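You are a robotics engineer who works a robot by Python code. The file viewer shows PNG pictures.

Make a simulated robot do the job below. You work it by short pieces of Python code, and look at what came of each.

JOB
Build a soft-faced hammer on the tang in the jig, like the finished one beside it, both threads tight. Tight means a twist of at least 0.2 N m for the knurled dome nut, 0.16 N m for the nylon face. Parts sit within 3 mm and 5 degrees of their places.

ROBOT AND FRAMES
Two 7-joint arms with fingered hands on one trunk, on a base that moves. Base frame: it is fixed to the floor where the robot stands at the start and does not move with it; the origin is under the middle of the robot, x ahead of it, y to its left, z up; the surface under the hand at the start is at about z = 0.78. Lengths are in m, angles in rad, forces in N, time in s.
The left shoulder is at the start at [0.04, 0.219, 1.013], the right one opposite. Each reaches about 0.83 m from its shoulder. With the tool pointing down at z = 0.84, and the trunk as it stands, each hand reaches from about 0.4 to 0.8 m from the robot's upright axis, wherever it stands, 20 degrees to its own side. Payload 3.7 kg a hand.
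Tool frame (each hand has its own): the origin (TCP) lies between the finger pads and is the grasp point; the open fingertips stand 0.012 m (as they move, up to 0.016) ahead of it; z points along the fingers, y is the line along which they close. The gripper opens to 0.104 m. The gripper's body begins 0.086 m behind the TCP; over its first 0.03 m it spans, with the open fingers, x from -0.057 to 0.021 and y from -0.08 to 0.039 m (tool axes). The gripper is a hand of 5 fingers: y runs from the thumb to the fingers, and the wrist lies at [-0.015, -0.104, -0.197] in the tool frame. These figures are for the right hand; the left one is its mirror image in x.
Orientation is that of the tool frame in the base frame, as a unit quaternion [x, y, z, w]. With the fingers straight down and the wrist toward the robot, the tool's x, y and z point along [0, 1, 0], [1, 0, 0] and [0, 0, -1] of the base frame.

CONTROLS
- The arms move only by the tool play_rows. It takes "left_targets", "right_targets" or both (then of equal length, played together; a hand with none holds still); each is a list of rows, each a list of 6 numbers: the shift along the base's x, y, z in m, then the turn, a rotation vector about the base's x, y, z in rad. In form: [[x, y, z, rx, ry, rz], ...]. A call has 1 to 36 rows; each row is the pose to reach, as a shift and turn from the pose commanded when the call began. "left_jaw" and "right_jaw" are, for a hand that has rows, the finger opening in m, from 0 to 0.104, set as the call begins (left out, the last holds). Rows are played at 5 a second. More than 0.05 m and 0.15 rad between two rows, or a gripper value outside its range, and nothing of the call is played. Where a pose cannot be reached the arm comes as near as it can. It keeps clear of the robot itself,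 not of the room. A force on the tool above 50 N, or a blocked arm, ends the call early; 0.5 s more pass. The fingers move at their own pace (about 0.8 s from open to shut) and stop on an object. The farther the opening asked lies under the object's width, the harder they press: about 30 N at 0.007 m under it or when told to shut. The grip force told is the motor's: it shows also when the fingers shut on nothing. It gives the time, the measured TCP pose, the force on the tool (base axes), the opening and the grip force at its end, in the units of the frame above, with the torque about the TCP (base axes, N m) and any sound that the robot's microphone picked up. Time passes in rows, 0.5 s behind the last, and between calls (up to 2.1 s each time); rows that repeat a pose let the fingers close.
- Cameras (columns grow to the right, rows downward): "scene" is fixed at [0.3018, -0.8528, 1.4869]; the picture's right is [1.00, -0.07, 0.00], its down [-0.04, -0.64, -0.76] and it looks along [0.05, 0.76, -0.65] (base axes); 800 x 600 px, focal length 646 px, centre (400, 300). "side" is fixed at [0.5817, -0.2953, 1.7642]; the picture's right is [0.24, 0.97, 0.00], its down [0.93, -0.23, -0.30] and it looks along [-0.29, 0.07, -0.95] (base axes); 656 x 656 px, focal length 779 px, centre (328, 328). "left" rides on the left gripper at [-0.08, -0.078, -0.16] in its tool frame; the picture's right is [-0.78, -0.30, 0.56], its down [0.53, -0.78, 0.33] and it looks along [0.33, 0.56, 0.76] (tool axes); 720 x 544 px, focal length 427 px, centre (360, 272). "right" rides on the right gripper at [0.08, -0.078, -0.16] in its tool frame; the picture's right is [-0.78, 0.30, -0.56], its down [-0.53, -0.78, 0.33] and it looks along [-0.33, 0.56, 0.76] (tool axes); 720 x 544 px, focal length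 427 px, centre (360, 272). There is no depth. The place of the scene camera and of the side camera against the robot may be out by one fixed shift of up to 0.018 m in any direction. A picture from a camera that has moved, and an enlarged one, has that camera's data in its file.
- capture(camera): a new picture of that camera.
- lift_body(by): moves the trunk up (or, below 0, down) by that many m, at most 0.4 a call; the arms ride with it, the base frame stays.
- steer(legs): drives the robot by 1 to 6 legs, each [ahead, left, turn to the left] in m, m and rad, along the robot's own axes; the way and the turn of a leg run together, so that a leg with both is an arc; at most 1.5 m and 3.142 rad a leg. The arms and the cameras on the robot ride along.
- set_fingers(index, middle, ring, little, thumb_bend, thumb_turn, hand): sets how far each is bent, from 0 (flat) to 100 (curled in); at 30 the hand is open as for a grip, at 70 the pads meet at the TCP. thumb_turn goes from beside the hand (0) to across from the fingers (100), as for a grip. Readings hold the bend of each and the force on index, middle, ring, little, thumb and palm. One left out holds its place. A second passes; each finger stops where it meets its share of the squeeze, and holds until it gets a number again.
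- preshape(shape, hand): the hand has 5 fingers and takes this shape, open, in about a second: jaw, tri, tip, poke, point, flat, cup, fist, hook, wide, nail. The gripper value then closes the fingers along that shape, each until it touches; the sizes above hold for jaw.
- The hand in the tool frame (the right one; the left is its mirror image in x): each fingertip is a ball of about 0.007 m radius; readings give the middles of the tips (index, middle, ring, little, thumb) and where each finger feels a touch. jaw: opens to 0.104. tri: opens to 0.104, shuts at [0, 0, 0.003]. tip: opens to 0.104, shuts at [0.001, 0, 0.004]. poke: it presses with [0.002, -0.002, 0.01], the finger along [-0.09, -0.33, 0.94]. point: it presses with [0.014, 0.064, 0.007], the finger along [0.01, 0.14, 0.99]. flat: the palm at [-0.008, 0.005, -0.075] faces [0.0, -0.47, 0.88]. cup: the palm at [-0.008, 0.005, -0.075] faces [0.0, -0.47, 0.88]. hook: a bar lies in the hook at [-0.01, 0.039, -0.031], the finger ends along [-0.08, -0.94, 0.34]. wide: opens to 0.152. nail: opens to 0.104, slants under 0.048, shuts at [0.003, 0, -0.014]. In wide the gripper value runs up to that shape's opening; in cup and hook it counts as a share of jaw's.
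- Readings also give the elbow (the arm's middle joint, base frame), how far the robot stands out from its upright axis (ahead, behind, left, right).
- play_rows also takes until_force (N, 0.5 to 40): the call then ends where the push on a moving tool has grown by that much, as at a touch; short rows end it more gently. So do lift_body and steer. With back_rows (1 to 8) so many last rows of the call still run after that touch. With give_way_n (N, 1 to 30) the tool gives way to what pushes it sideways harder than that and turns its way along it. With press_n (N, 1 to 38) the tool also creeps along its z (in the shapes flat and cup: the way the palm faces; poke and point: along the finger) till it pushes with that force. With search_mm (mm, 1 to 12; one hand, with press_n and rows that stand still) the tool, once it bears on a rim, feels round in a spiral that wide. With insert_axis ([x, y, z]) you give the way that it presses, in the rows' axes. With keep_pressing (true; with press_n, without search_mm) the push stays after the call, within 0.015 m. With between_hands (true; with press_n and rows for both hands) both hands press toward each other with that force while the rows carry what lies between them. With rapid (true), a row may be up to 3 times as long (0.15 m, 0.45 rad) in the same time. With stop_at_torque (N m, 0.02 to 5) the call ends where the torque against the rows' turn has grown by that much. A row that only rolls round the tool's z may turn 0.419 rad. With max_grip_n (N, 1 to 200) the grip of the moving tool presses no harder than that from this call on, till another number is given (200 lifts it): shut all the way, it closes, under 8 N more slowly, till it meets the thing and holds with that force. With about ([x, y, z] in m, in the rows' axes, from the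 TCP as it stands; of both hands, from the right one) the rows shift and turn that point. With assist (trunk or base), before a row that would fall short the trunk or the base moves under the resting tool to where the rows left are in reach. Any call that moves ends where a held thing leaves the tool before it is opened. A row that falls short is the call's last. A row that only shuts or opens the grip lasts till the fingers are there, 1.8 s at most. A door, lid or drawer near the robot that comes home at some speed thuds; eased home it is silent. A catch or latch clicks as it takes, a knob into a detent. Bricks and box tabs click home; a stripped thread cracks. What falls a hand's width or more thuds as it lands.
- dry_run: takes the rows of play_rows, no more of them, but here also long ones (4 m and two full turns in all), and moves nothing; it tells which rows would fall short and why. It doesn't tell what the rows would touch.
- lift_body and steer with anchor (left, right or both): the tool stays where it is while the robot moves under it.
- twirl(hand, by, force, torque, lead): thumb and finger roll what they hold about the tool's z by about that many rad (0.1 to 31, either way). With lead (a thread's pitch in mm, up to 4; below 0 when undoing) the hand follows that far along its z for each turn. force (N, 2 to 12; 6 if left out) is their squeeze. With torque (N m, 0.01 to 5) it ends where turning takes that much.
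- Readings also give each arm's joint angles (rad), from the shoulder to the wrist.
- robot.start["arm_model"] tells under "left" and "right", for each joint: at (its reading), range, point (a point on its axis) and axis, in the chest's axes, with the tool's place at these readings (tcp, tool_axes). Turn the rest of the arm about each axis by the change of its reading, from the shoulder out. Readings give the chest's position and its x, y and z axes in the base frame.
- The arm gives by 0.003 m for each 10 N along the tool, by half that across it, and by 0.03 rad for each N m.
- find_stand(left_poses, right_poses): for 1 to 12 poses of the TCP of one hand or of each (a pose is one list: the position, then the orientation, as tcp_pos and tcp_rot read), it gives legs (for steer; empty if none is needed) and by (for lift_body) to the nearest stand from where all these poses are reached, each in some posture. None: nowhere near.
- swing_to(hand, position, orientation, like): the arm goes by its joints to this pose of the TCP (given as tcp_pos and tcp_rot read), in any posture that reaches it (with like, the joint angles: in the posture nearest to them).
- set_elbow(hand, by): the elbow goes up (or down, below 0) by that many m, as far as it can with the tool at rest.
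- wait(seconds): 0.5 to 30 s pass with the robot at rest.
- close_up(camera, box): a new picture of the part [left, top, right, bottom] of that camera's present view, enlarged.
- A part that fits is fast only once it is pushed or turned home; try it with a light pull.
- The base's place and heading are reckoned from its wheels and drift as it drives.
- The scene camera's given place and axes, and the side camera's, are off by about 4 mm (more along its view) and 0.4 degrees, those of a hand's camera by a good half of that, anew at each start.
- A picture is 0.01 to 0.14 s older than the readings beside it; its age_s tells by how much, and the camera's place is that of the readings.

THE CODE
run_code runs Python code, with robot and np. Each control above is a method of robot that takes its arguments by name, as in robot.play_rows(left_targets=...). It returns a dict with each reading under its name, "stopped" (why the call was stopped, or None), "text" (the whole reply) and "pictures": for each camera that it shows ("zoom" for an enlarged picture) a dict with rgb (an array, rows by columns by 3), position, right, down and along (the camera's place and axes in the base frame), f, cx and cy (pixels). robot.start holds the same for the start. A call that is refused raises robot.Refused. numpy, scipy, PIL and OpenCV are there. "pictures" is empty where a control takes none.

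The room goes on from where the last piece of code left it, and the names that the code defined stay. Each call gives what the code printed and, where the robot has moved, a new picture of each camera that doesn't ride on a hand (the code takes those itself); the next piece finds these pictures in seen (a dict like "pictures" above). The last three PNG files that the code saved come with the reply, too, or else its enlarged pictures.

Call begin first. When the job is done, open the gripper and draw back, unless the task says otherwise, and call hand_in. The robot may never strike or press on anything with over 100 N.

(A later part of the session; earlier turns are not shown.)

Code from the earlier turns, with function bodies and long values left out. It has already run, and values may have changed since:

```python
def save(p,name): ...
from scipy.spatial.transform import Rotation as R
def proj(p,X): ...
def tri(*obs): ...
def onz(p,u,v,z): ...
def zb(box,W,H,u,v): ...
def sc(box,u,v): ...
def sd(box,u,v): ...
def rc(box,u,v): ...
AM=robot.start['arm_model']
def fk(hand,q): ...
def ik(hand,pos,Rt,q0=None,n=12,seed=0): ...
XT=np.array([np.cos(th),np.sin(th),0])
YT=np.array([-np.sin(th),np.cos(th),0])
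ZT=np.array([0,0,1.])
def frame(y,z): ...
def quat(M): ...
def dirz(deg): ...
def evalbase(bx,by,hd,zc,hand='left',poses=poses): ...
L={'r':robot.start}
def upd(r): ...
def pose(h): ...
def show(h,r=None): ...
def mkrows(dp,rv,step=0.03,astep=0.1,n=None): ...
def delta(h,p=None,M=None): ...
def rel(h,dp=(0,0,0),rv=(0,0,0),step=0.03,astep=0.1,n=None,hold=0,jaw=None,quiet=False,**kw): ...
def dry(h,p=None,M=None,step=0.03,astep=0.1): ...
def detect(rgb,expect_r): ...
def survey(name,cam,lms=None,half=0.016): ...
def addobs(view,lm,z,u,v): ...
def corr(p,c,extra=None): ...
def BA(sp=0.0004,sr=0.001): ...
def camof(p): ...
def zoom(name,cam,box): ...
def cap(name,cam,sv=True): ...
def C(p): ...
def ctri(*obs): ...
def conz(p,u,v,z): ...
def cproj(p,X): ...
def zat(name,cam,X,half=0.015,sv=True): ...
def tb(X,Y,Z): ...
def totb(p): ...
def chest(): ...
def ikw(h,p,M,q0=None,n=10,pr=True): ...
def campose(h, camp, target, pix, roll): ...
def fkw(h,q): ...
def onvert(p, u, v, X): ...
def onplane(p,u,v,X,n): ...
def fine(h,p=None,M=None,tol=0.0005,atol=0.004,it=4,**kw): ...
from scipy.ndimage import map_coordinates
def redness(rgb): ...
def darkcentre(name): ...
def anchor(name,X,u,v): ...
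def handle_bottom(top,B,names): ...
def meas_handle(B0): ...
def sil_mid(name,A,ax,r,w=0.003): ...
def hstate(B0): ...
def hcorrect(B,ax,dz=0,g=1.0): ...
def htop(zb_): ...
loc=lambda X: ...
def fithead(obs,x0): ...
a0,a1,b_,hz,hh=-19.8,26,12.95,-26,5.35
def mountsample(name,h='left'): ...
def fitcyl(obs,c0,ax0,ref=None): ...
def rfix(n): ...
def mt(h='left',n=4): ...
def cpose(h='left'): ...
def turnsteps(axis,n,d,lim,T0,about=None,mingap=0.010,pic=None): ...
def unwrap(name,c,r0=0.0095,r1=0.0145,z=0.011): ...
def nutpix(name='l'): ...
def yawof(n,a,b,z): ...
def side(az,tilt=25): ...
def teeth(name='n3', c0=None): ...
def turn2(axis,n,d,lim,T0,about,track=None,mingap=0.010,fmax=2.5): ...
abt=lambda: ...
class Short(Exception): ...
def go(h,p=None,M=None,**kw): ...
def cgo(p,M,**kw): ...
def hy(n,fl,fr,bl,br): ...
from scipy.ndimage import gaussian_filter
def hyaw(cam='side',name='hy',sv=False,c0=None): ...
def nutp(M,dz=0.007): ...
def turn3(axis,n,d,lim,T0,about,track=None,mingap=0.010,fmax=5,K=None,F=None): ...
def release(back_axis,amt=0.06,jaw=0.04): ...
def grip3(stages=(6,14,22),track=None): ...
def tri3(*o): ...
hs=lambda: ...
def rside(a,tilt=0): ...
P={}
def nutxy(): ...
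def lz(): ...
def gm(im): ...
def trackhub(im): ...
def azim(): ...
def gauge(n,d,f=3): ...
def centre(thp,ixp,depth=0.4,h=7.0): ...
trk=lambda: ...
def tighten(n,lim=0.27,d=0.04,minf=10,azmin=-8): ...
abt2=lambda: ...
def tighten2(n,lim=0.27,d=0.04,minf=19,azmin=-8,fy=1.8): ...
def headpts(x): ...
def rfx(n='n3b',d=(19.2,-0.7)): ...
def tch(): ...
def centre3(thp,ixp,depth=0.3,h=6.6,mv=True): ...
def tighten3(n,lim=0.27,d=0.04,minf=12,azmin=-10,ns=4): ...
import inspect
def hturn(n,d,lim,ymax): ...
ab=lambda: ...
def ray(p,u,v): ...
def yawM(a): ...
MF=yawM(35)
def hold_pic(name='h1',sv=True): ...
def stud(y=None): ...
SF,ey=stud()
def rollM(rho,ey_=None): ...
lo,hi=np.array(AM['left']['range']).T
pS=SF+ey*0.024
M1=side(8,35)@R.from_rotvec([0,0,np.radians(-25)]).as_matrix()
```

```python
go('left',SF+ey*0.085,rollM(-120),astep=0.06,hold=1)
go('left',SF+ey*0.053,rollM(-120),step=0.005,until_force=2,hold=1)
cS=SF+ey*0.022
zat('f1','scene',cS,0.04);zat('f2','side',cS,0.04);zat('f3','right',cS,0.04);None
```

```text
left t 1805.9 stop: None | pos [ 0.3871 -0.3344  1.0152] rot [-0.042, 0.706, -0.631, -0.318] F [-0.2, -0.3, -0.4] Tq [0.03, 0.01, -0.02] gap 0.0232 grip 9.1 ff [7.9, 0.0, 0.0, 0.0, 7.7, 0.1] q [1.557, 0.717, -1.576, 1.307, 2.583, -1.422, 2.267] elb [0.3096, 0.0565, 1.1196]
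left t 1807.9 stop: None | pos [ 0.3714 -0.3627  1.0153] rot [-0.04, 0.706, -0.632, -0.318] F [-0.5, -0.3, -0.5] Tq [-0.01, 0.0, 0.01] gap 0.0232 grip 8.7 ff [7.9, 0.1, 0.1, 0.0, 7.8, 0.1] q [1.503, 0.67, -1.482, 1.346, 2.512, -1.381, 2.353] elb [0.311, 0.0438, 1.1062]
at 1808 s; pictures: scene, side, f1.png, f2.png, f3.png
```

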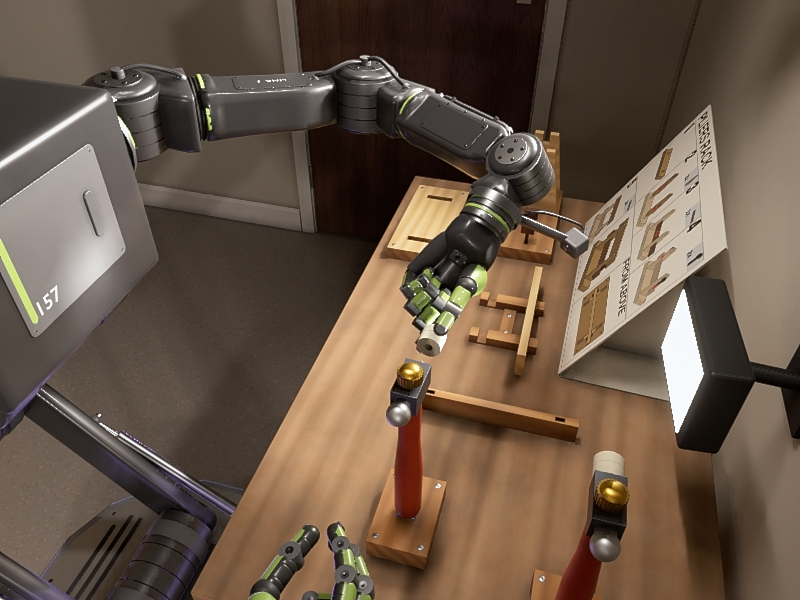

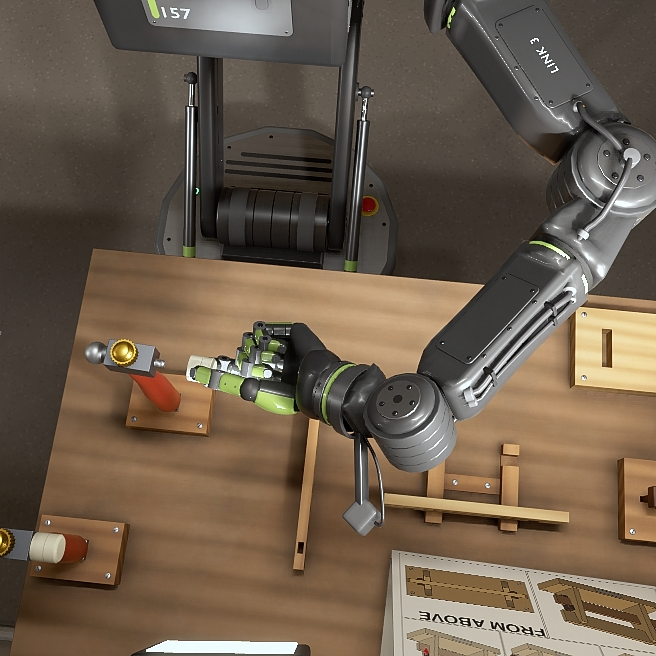

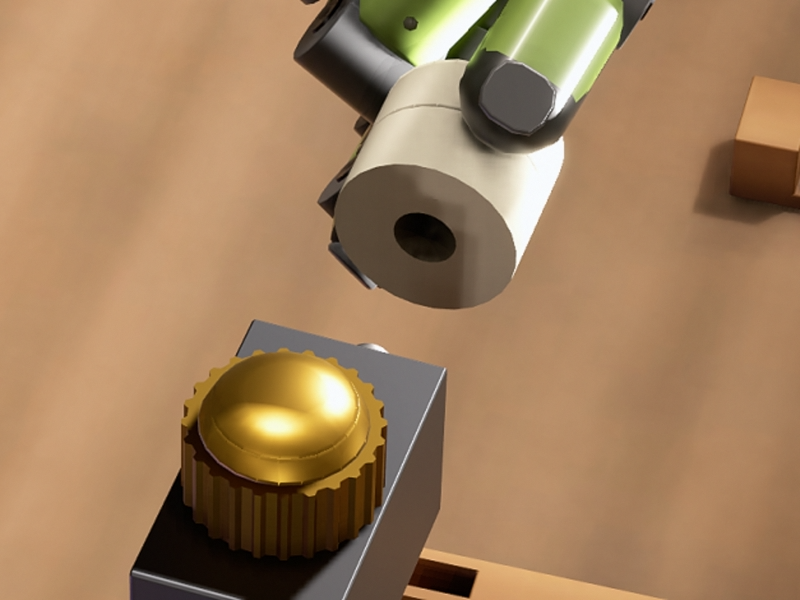

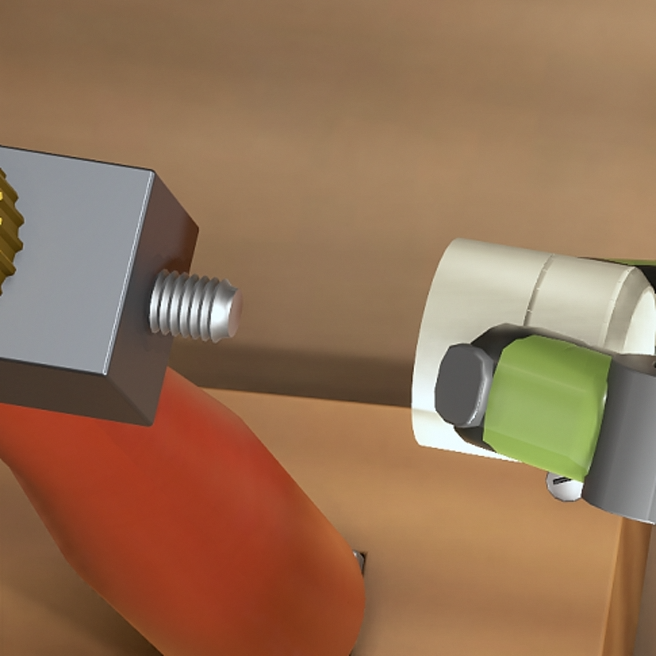

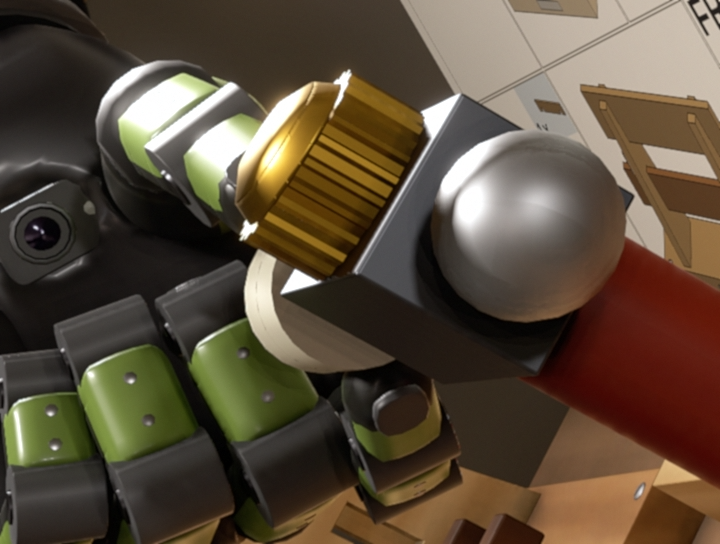

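```python
y0=hs();y1=hyaw('side')[0];print(y0,y1)
ym=[(y0[0]+y1[0])/2,(y0[1]+y1[1])/2,(y0[2]+y1[2])/2];hf=headpts(ym);SF,ey=stud(ym)
def anch(name,prs):
    d=np.array([np.array(uv)-cproj(name,hf(*X)) for X,uv in prs]);print(name,np.round(d,1).tolist());d=d.mean(0)
    P[name]=dict(P[name],cx=P[name]['cx']+d[0],cy=P[name]['cy']+d[1])
anch('f1',[((-b_,26,0),(253,320)),((b_,26,0),(446,369))])
anch('f2',[((-b_,26,0),(153,170)),((b_,26,0),(105,375)),((-b_,26,-26),(198,231)),((b_,26,-26),(153,426))])
anch('f3',[((-b_,26,0),(282,295)),((-b_,26,-26),(441,384)),((-b_,a0,0),(353,273)),((b_,a0,0),(460,94))])
print('stud tip',cproj('f2',SF+ey*0.010))
obs=[('f1',0,0,425,237),('f1',0,0.013,400,164),('f1',0,0.013,335,213),('f1',0,0.013,515,262),('f1',0,0.013,455,309),('f1',0.022,0.013,563,152,'s'),
('f2',0,0.013,456,239,'s'),('f2',0,0.013,418,444,'s'),('f2',0,0.013,413,400),('f2',0,0.013,425,305),('f2',0.022,0.013,637,268,'s'),
('f3',0,0.013,330,373),('f3',0,0.013,272,300),('f3',0,0.013,290,347),('f3',0,0.013,385,362)]
cF,aF=fitcyl(obs,SF+ey*0.035,ey,ref=SF)
ex=np.cross(ey,ZT);Hm=np.c_[ex,ey,ZT];print('head frame',np.round(Hm.T@(cF-SF)*1000,2),Hm.T@aF)
pp,MM=cpose();print('in tool',np.round(MM.T@(cF-pp)*1000,1),MM.T@aF)
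```

```text
[0.12, -0.19, -3.34] [0.07, 0.21, -3.27]
f1 [[0.3, 2.6], [-1.1, 2.4]]
f2 [[-0.9, 1.3], [0.7, -0.6], [-1.2, 4.4], [1.4, -1.4]]
f3 [[19.4, -4.2], [11.7, -5.4], [17.3, -4.4], [16.2, 0.2]]
stud tip [233.143  313.3028]
res [-0.1 -0.3  0.6  1.9  2.6 -0.6 -0.7 17.9  5.3 -2.5  4.1  4.  -4.  -1.9  0.5 -1.5 -6.9  1.8 -4.1  1.3] 
centre [ 1.3  35.55 -0.87] axis [0.0741 0.997  0.0224]
head frame [-0.75 35.56 -0.87] [0.0165 0.9996 0.0224]
in tool [-1.7  0.2 17. ] [ 0.0004 -0.0272 -0.9996]
at 1808 s; pictures: 4740_zoom.png, 4742_zoom.png
```

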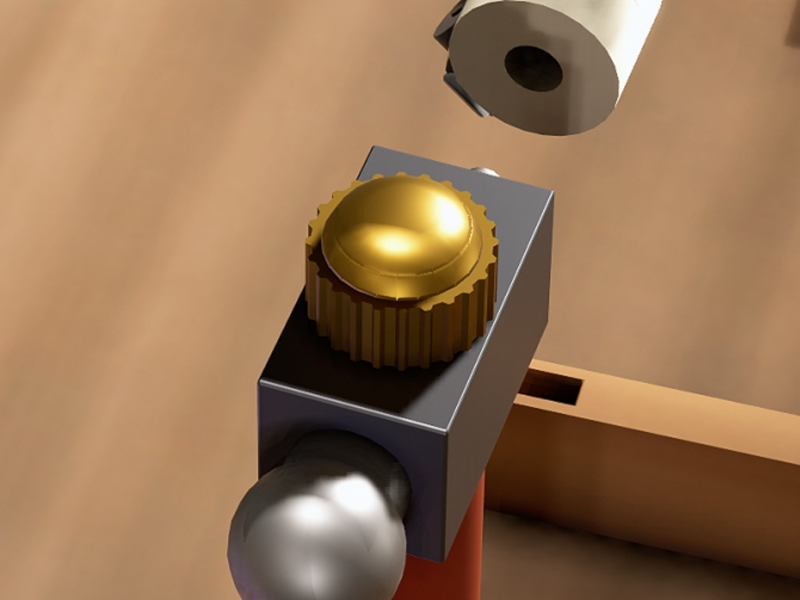

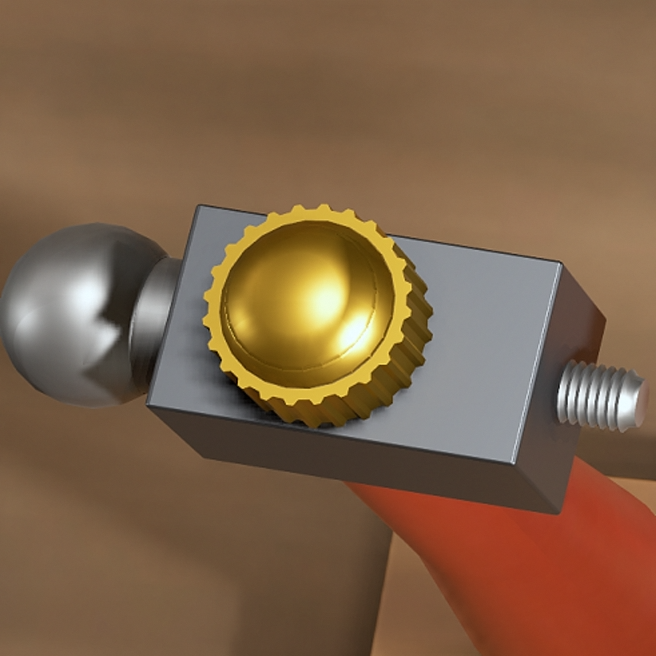

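```python
mouth=np.array([-0.0012,0.0002,0.017])
def mab(): return list(map(float,pose('left')[1]@mouth))
rel('left',Hm@np.array([0.00075,-0.0225,0.00087]),np.cross(aF,ey)*0.6,n=8,hold=1,until_force=1.5,about=mab())
cS=SF+ey*0.014
zat('f1','scene',cS,0.03);zat('f2','side',cS,0.03);zat('f3','right',cS,0.03,sv=False);zat('f4','left',cS,0.03);print(hs())
```

```text
left t 1809.8 stop: None | pos [ 0.364  -0.3822  1.0156] rot [-0.043, 0.701, -0.638, -0.318] F [-0.3, 1.0, 0.5] Tq [0.0, 0.01, -0.03] gap 0.0232 grip 9.5 ff [7.9, 0.0, 0.0, 0.1, 7.8, 0.0] q [1.494, 0.637, -1.473, 1.361, 2.506, -1.328, 2.379] elb [0.3156, 0.0348, 1.1021]
[0.13, -0.17, -3.36]
at 1810 s; pictures: scene, side, f1.png, f2.png, f4.png
```

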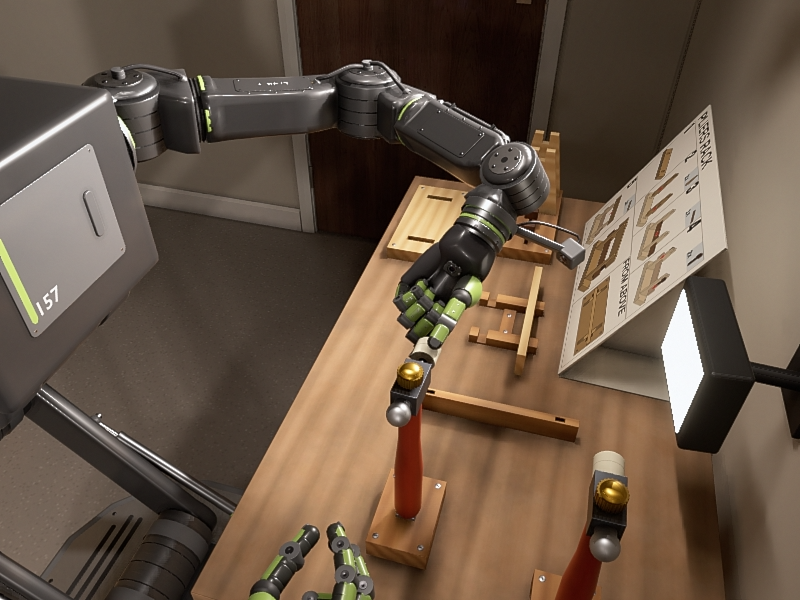

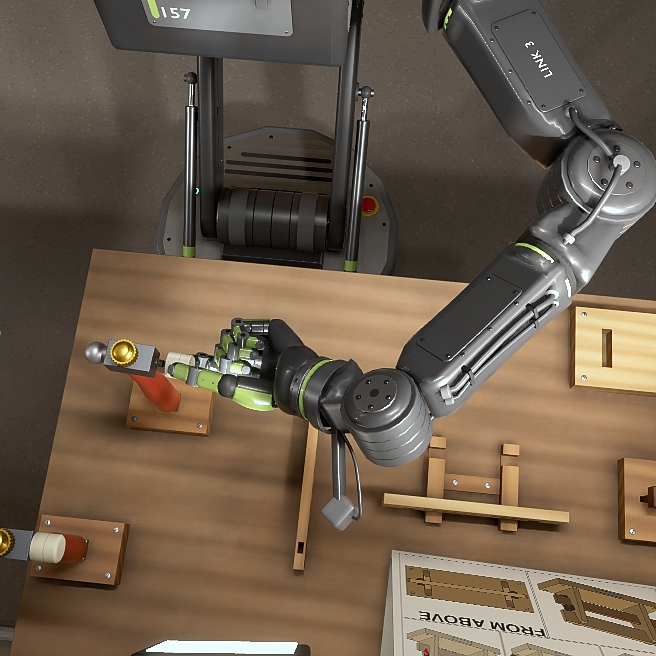

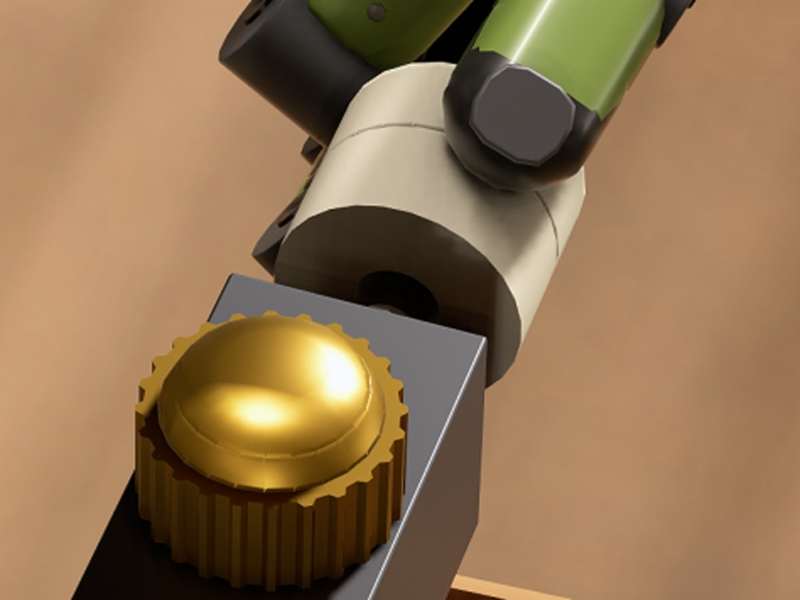

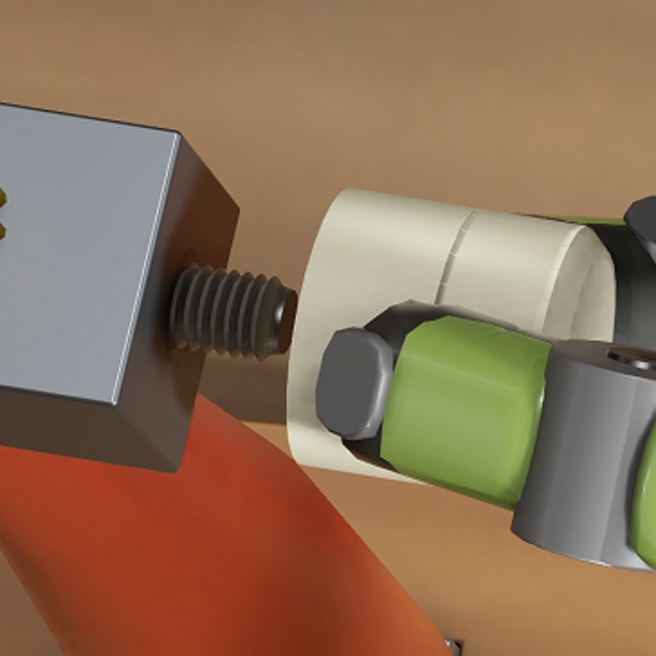

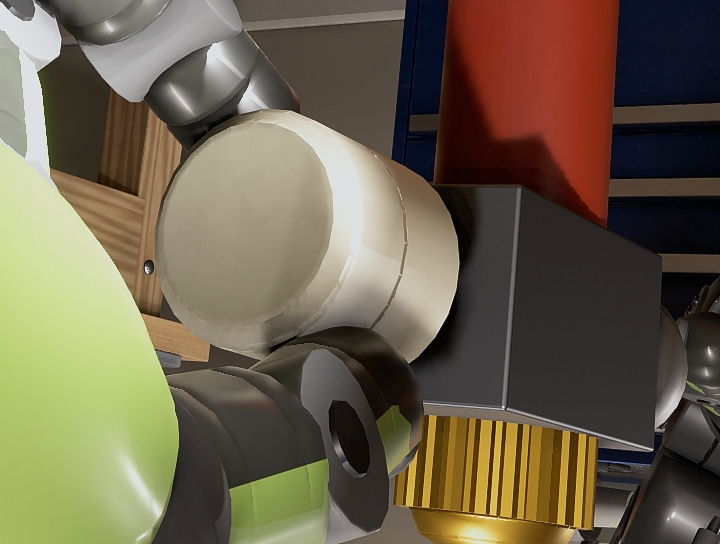

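```python
anch('f1',[((-b_,26,0),(232,274)),((b_,26,0),(487,338))])
anch('f2',[((-b_,26,0),(178,131)),((b_,26,0),(113,404)),((-b_,26,-26),(239,209)),((b_,26,-26),(177,472))])
anch('f4',[((b_,26,-26),(521,186)),((b_,26,0),(505,408))])
print(cproj('f4',hf(b_,a0,0)),cproj('f4',hf(b_,a0,-26)),'stud',cproj('f2',SF+ey*0.010))
rF=0.013
obs=[('f1',0,rF,360,205),('f1',0,rF,276,270),('f1',0,rF,522,330),('f1',0,rF,300,222),('f1',0,rF,470,243),('f1',0,rF,505,372),
('f2',0,rF,346,188,'s'),('f2',0,rF,296,462,'s'),('f2',0,rF,298,295),('f2',0,rF,288,390),('f2',0,rF,318,228),('f2',0.022,rF,583,225,'s'),
('f4',0,rF,459,255),('f4',0,rF,450,305),('f4',0,rF,425,350),('f4',0,rF,447,205),('f4',0.022,rF,300,113),('f4',0.022,rF,157,250),('f4',0.022,rF,225,352),('f4',0.022,rF,361,240)]
cF,aF=fitcyl(obs,SF+ey*0.013,ey,ref=SF)
print('head frame',np.round(Hm.T@(cF-SF)*1000,2),Hm.T@aF)
pp,MM=cpose();print('in tool',np.round(MM.T@(cF-pp)*1000,1),MM.T@aF)
```

```text
f1 [[1.9, 3.2], [-0.1, 2.1]]
f2 [[-1.7, 1.3], [-0.6, -1.5], [-1.1, 2.1], [0.3, -2.6]]
f4 [[-4.6, 0.7], [-4.6, -5.0]]
[653.3561 452.1395] [662.3421 255.0739] stud [284.6078 321.0704]
res [ 0.7  3.6  1.1 -0.1  0.3  4.9  3.  -3.9  1.   4.1 -1.3 -5.2 -1.5  3.1 -1.1 -0.8 -2.6 -1.2  1.  -2.1 -6.   1.   0.2] 
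centre [ 0.56 13.51 -0.05] axis [ 0.0594  0.9978 -0.0291]
head frame [-0.22 13.52 -0.05] [ 0.0018  0.9996 -0.0291]
in tool [-1.6 -0.  16.4] [-0.0149  0.0081 -0.9999]
at 1810 s; pictures: none, as the robot has not moved
```

```python
for i in range(4):
    r=rel('left',-ey*0.002,n=2,hold=1,quiet=True);y=hs();print(i,r['stopped'],np.round(Hm.T@np.array(r['left_contact_force']),1),y,r['chest position'][2])
    if y[1]<-1.2: break
cS=SF+ey*0.008
zat('f1','scene',cS,0.03);zat('f2','side',cS,0.03);zat('f4','left',cS,0.03);None
```

```text
0 None [ 0.6 -0.6  0.3] [0.13, -0.17, -3.33] 1.1216
1 None [-0.2  0.4  0.4] [0.14, -0.13, -3.33] 1.1216
2 None [-0.7 -0.3  0.1] [0.1, -0.15, -3.38] 1.1216
3 None [0.4 0.8 0.1] [-0.41, -0.01, -3.2] 1.1216
at 1813 s; pictures: scene, side, f1.png, f2.png, f4.png
```

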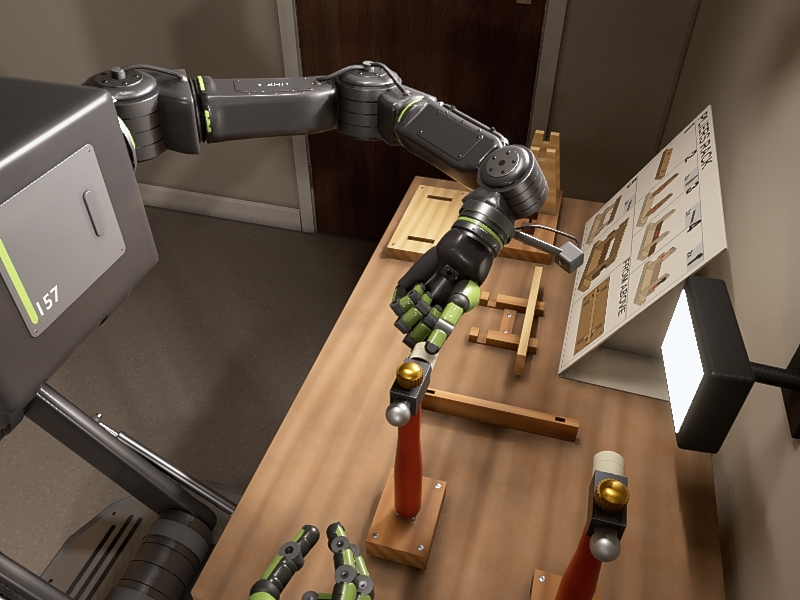

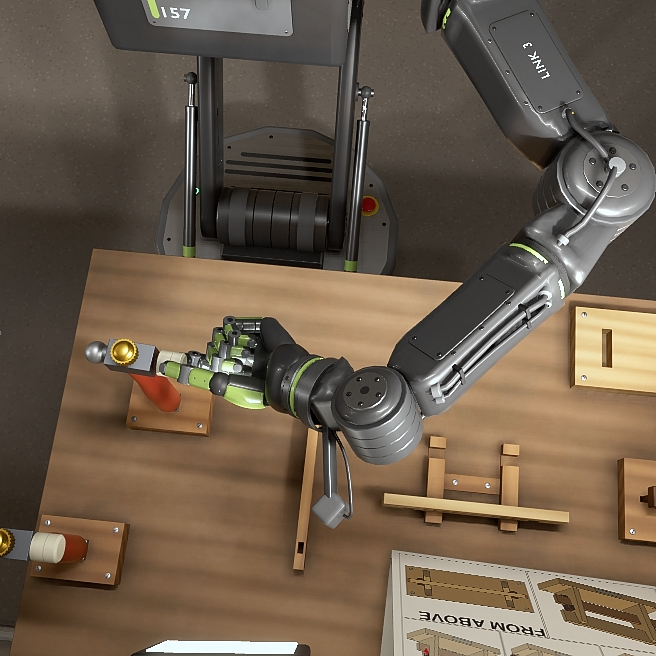

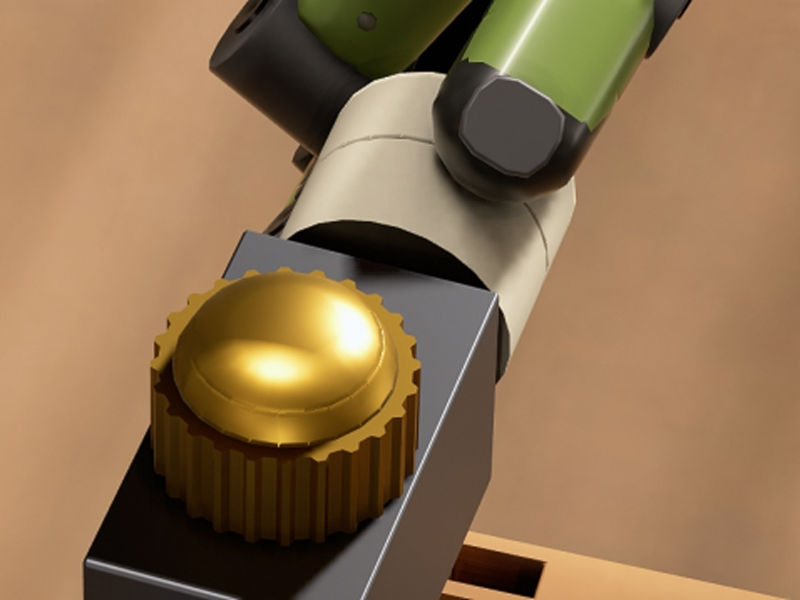

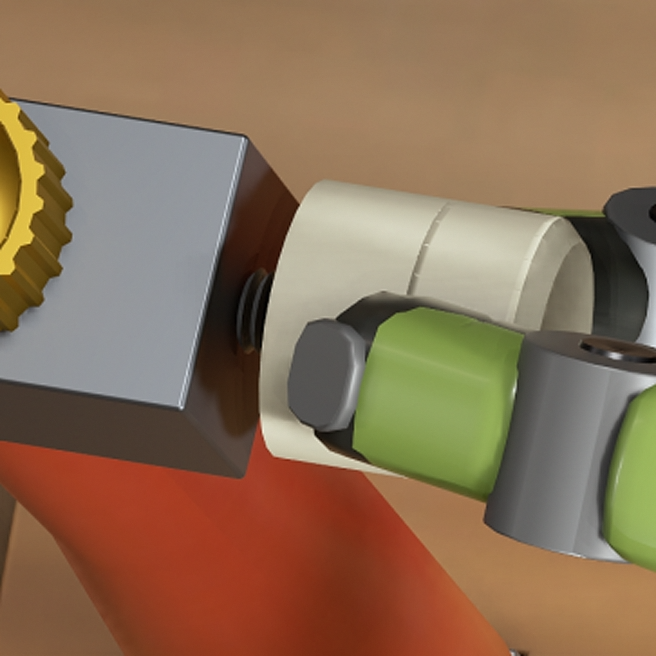

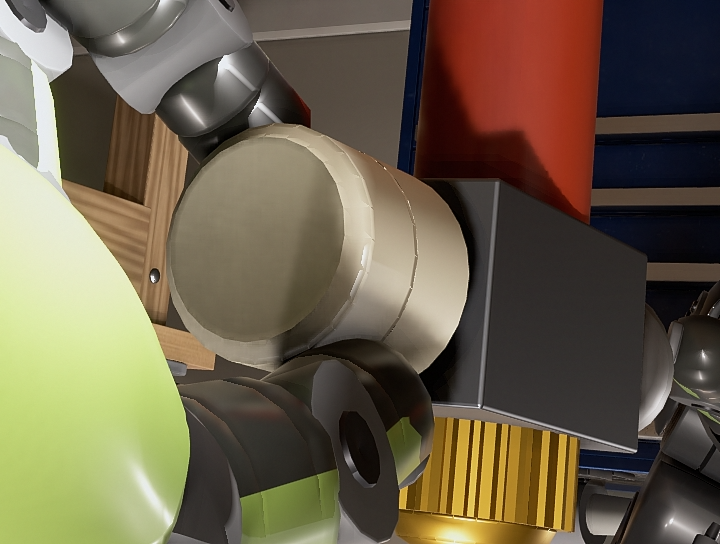

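```python
def gapm(sv=False,det=False):
    y=hyaw('side',name='hy2')[0];hf_=headpts(y);a=np.radians(y[2]);e=-np.sin(a)*XT+np.cos(a)*YT;x_=np.cross(e,ZT);c=hf_(0,26,-13)
    z=zat('g2','side',SF+ey*0.008,0.03,sv=sv);im=np.asarray(z['rgb']).astype(float);p=C('g2')
    m=gaussian_filter(((im[...,0]>110)&(im[...,1]>0.86*im[...,0])&(im[...,0]>=im[...,2]+3)&(im[...,0]>=im[...,1]-6)|(im.min(2)>235)).astype(float),1)
    ss=np.arange(-3,16,0.05)/1000;out=[]
    for ph in np.radians(np.arange(-60,81,10)):
        X=c+0.013*(np.cos(ph)*ZT+np.sin(ph)*x_)+ss[:,None]*e-p['position'];zz=X@p['along']
        v=map_coordinates(m,[p['cy']+p['f']*(X@p['down'])/zz-.5,p['cx']+p['f']*(X@p['right'])/zz-.5],order=1)>0.5
        ok=np.convolve(v,np.ones(20),'valid')==20
        out.append(ss[np.argmax(ok)]*1000 if ok.any() else np.nan)
    if det: print(np.round(out,2))
    return round(float(np.nanmedian(out)),2),y
print(gapm(det=True))
for i in range(4):
    r=rel('left',-ey*0.001+ex*0.0001,n=2,hold=1,quiet=True);g,y=gapm();print(i,r['stopped'],np.round(Hm.T@np.array(r['left_contact_force']),1),g,y)
    if y[1]<-1.2: break
zat('f1','scene',cS,0.03);zat('f2','side',cS,0.03);zat('f4','left',cS,0.03);None
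```

```text
[5.5  5.35 5.3  5.3  5.25 5.3  5.25 5.3  5.3  5.3  5.25 5.3  5.35 5.35 5.4 ]
(5.3, [-0.52, 0.41, -3.41])
0 None [-0.4  0.2  1.8] 5.25 [-0.0, -0.37, -3.23]
1 None [-0.2  1.3  1.1] 5.25 [0.12, -1.42, -3.19]
at 1814 s; pictures: scene, side, f1.png, f2.png, f4.png
```

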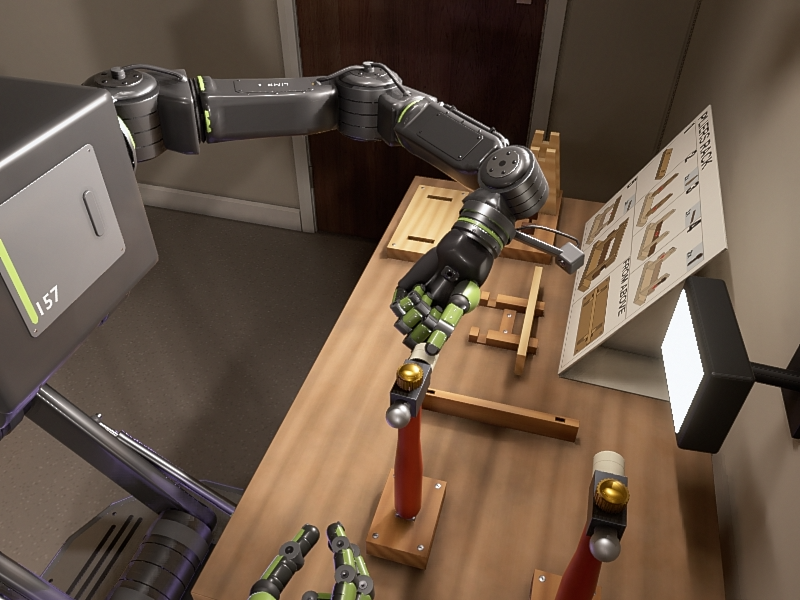

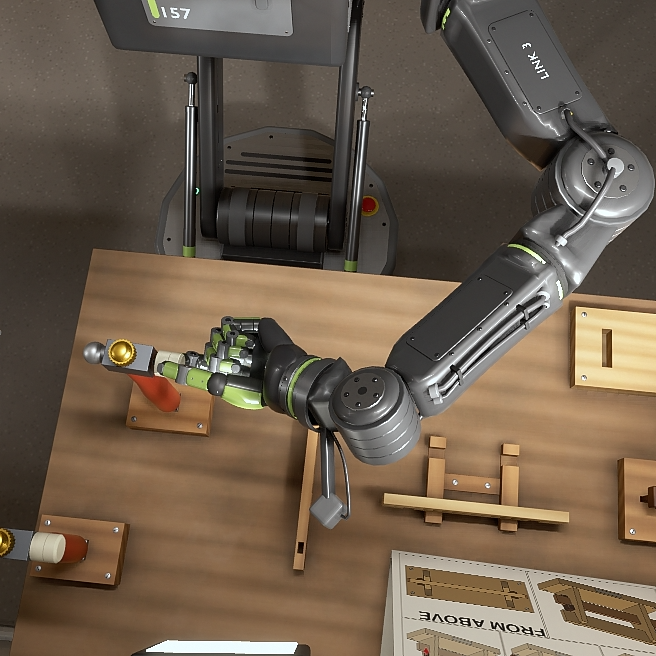

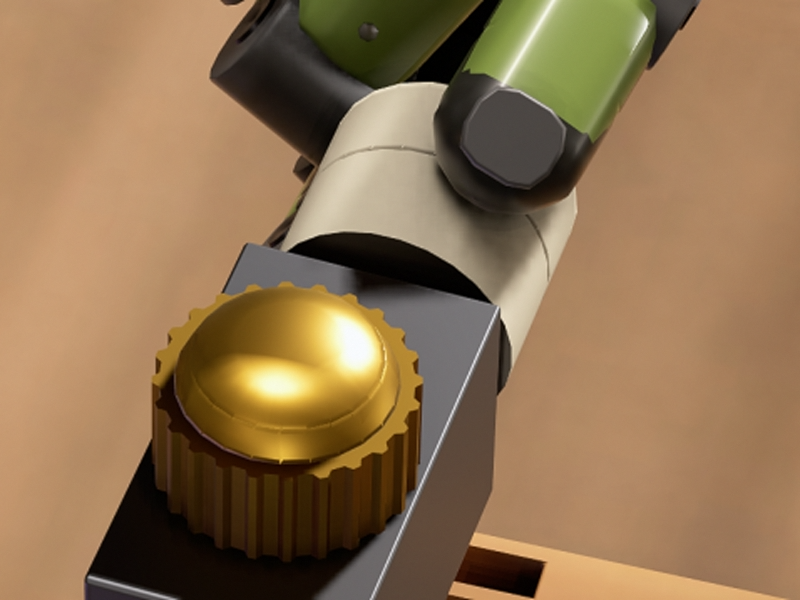

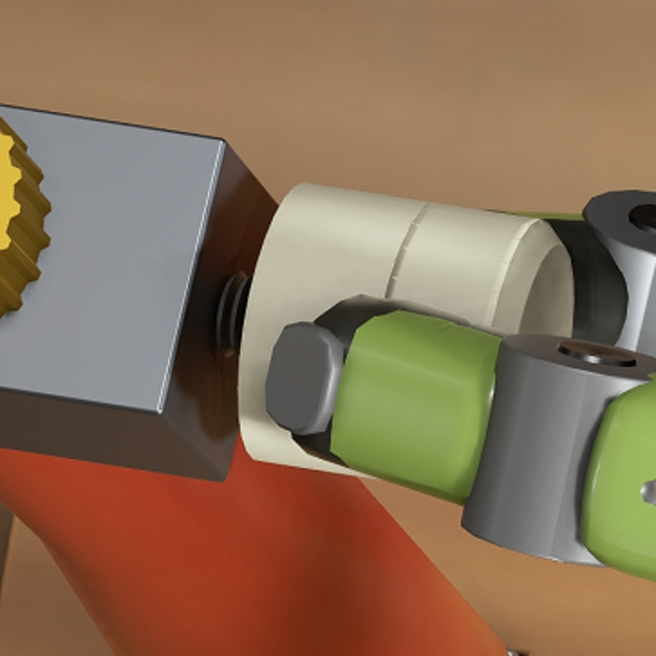

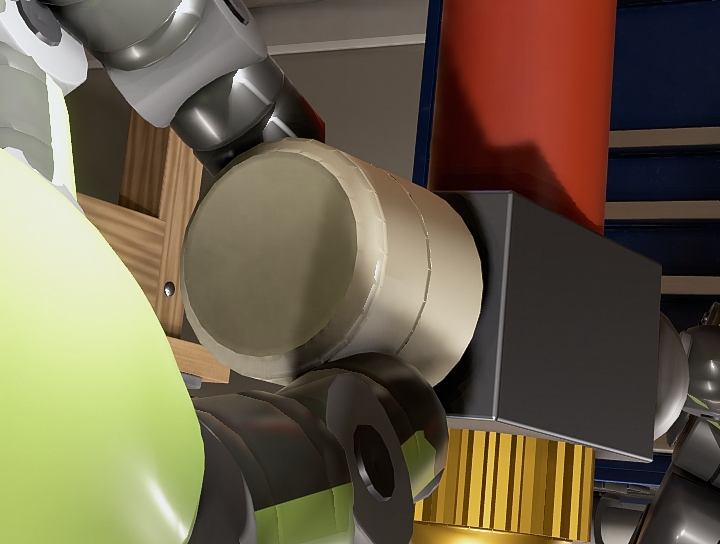

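```python
def rho():
    MM=pose('left')[1];M0_=rollM(0,-MM[:,2]);Q=M0_.T@MM;return np.degrees(np.arctan2(Q[1,0],Q[0,0]))
def roll(n,d,dy0=-1.5,lim=0.1,ns=2,K=0.0002,fmax=4,vis=True):
    F=np.array(L['r'].get('left_mean force',[0,0,0]));y=gapm()[1]
    for i in range(n):
        z_=pose('left')[1][:,2]
        dp=ZT*np.clip(F[2]*K,-0.0006,0.0006)
        if vis: dp=dp+XT*np.clip(-0.5*(y[0]-0.1)/1000,-0.0005,0.0005)+YT*np.clip(-0.5*(y[1]-dy0)/1000,-0.0005,0.0005)
        r=rel('left',dp,z_*d,n=max(2,int(abs(d)/0.05)),hold=1,quiet=True,about=mab());Tq,F=mt(n=ns);r2=L['r'];g,y=gapm()
        t=-((Tq-np.cross(mab(),F))@z_)
        print('rho %.1f'%rho(),r['stopped'],'twist %.3f'%t,'F',np.round(Hm.T@F,1),r2['left_finger forces'][0],r2['left_finger forces'][4],'gap',g,y,r2['left_joint angles'][4:],r2['chest position'][2])
        if r['stopped'] or abs(t)>lim or np.linalg.norm(F)>fmax or min(r2['left_finger forces'][0],r2['left_finger forces'][4])<3 or abs(y[0])>3 or abs(y[1]-dy0)>3: print('halt');break
mt(n=1)
roll(5,0.17)
zat('f1','scene',cS,0.03);zat('f2','side',cS,0.03);zat('f4','left',cS,0.03);None
```

```text
rho -110.3 None twist 0.021 F [-0.6  0.7  1.1] 7.3 7.7 gap 5.25 [0.65, -1.01, -3.43] [2.41, -1.211, 2.33] 1.1216
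rho -100.6 None twist 0.018 F [-0.1  0.2 -0.4] 8.2 7.7 gap 5.15 [0.23, -0.85, -3.48] [2.32, -1.107, 2.26] 1.1216
rho -90.8 None twist 0.042 F [ 0.1  0.3 -0.3] 7.8 7.8 gap 5.15 [-0.33, -1.32, -3.44] [2.222, -0.991, 2.206] 1.1216
rho -80.9 None twist 0.017 F [-0.   0.4  0.3] 7.6 7.9 gap 5.1 [-0.06, -2.14, -3.27] [2.114, -0.88, 2.15] 1.1216
rho -71.2 None twist 0.019 F [-0.1  0.4 -0. ] 7.9 8.1 gap 5.15 [0.09, -0.52, -3.61] [2.007, -0.773, 2.096] 1.1216
at 1825 s; pictures: scene, side, f1.png, f2.png, f4.png
```

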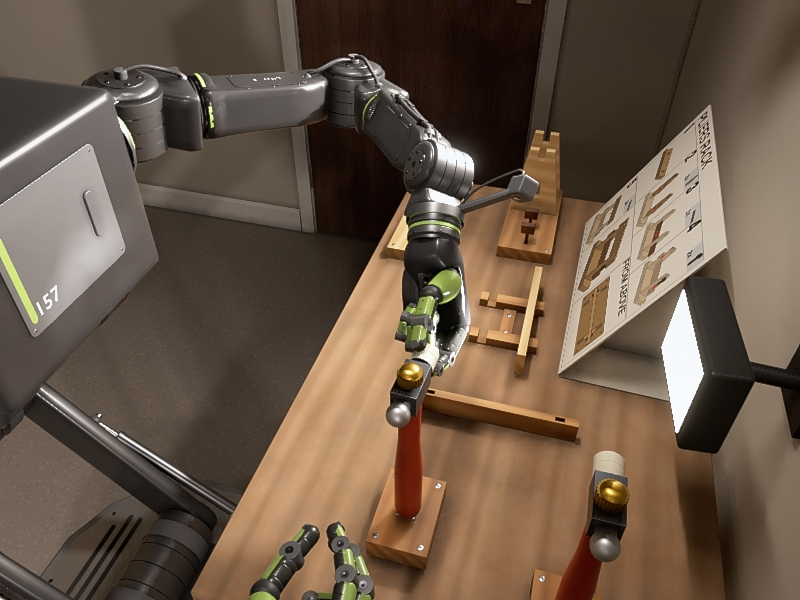

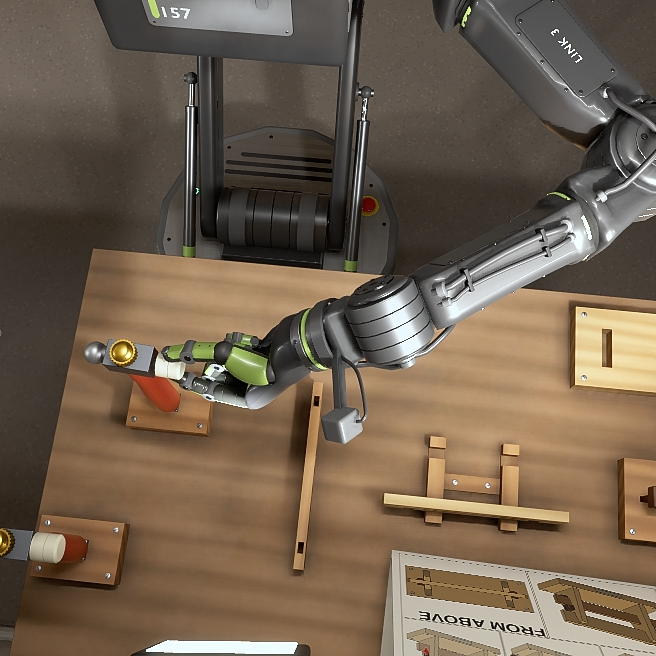

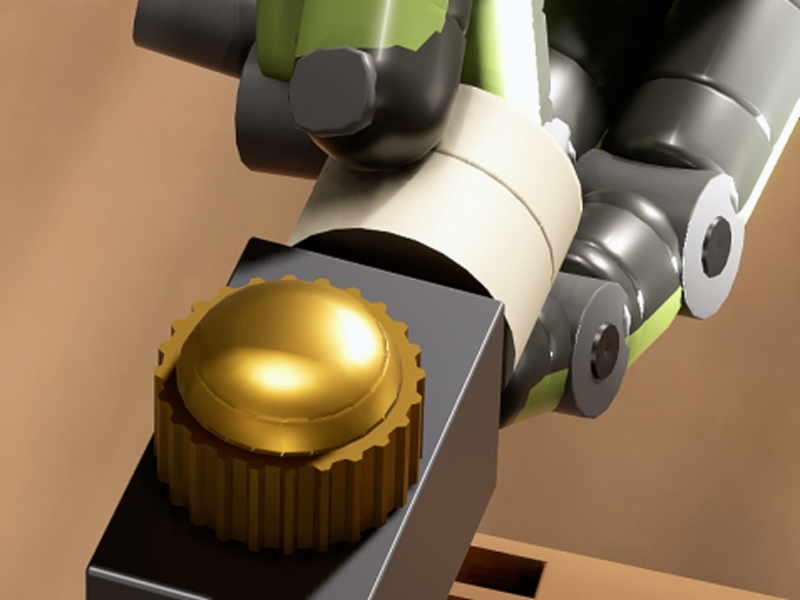

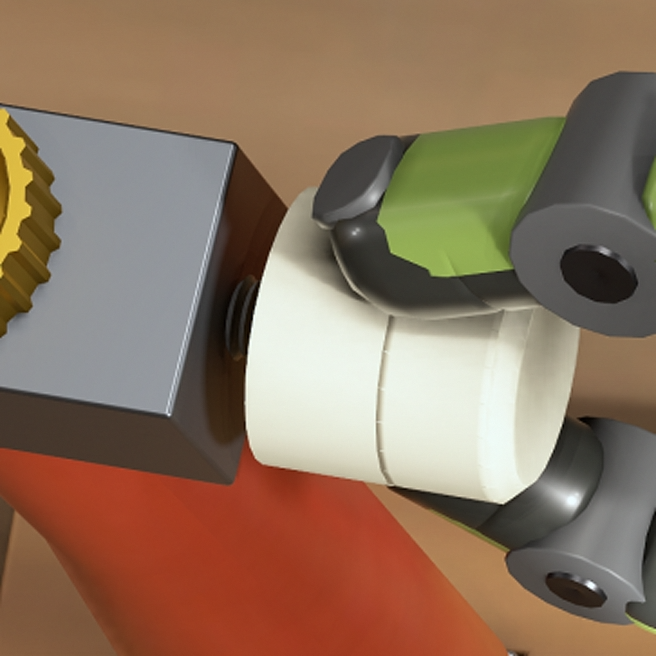

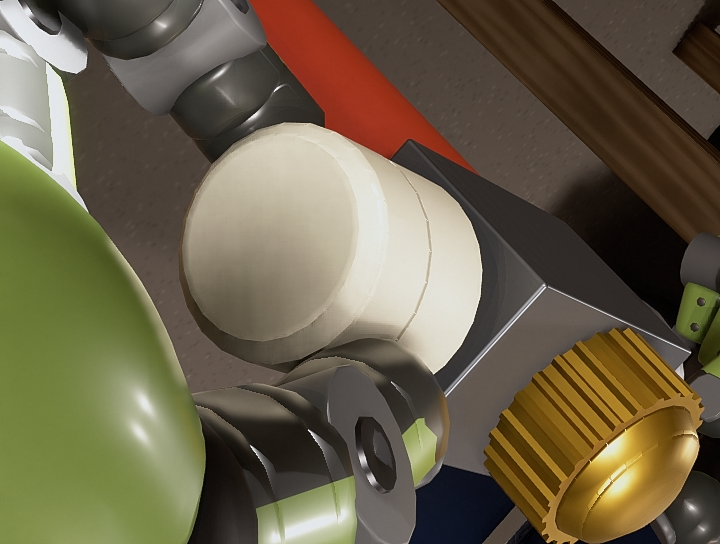

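```python
roll(4,0.17)
for i in range(4):
    r=rel('left',ey*0.001,n=2,hold=1,quiet=True);Tq,F=mt(n=1);g,y=gapm();print(i,r['stopped'],np.round(Hm.T@F,1),g,y)
zat('f1','scene',cS,0.03);zat('f2','side',cS,0.03);zat('f4','left',cS,0.03);None
```

```text
rho -61.7 None twist 0.041 F [-0.2  0.5 -0.1] 7.8 7.8 gap 5.0 [-0.43, -1.12, -3.72] [1.922, -0.616, 2.042] 1.1215
rho -51.9 None twist 0.046 F [-0.2  0.4 -0.3] 8.0 7.9 gap 5.0 [0.01, -1.4, -3.81] [1.777, -0.489, 2.023] 1.1214
rho -42.0 None twist 0.038 F [-0.2  0.8  2.6] 6.8 8.6 gap 4.9 [0.08, -2.36, -3.7] [1.611, -0.363, 2.012] 1.1215
rho -32.3 None twist 0.025 F [-0.5  0.4  0.5] 7.3 8.1 gap 4.95 [0.74, -1.66, -3.98] [1.377, -0.25, 2.07] 1.1215
0 None [-0.3  0.1  0.3] 4.95 [0.51, -1.33, -3.98]
1 None [-0.4 -0.2  0. ] 5.05 [0.99, 0.02, -4.09]
2 None [ 0.1 -0.2 -0.1] 5.05 [0.3, 0.75, -3.98]
3 None [-0.3 -0.6 -0.3] 4.8 [0.9, 2.35, -3.84]
at 1837 s; pictures: scene, side, f1.png, f2.png, f4.png
```

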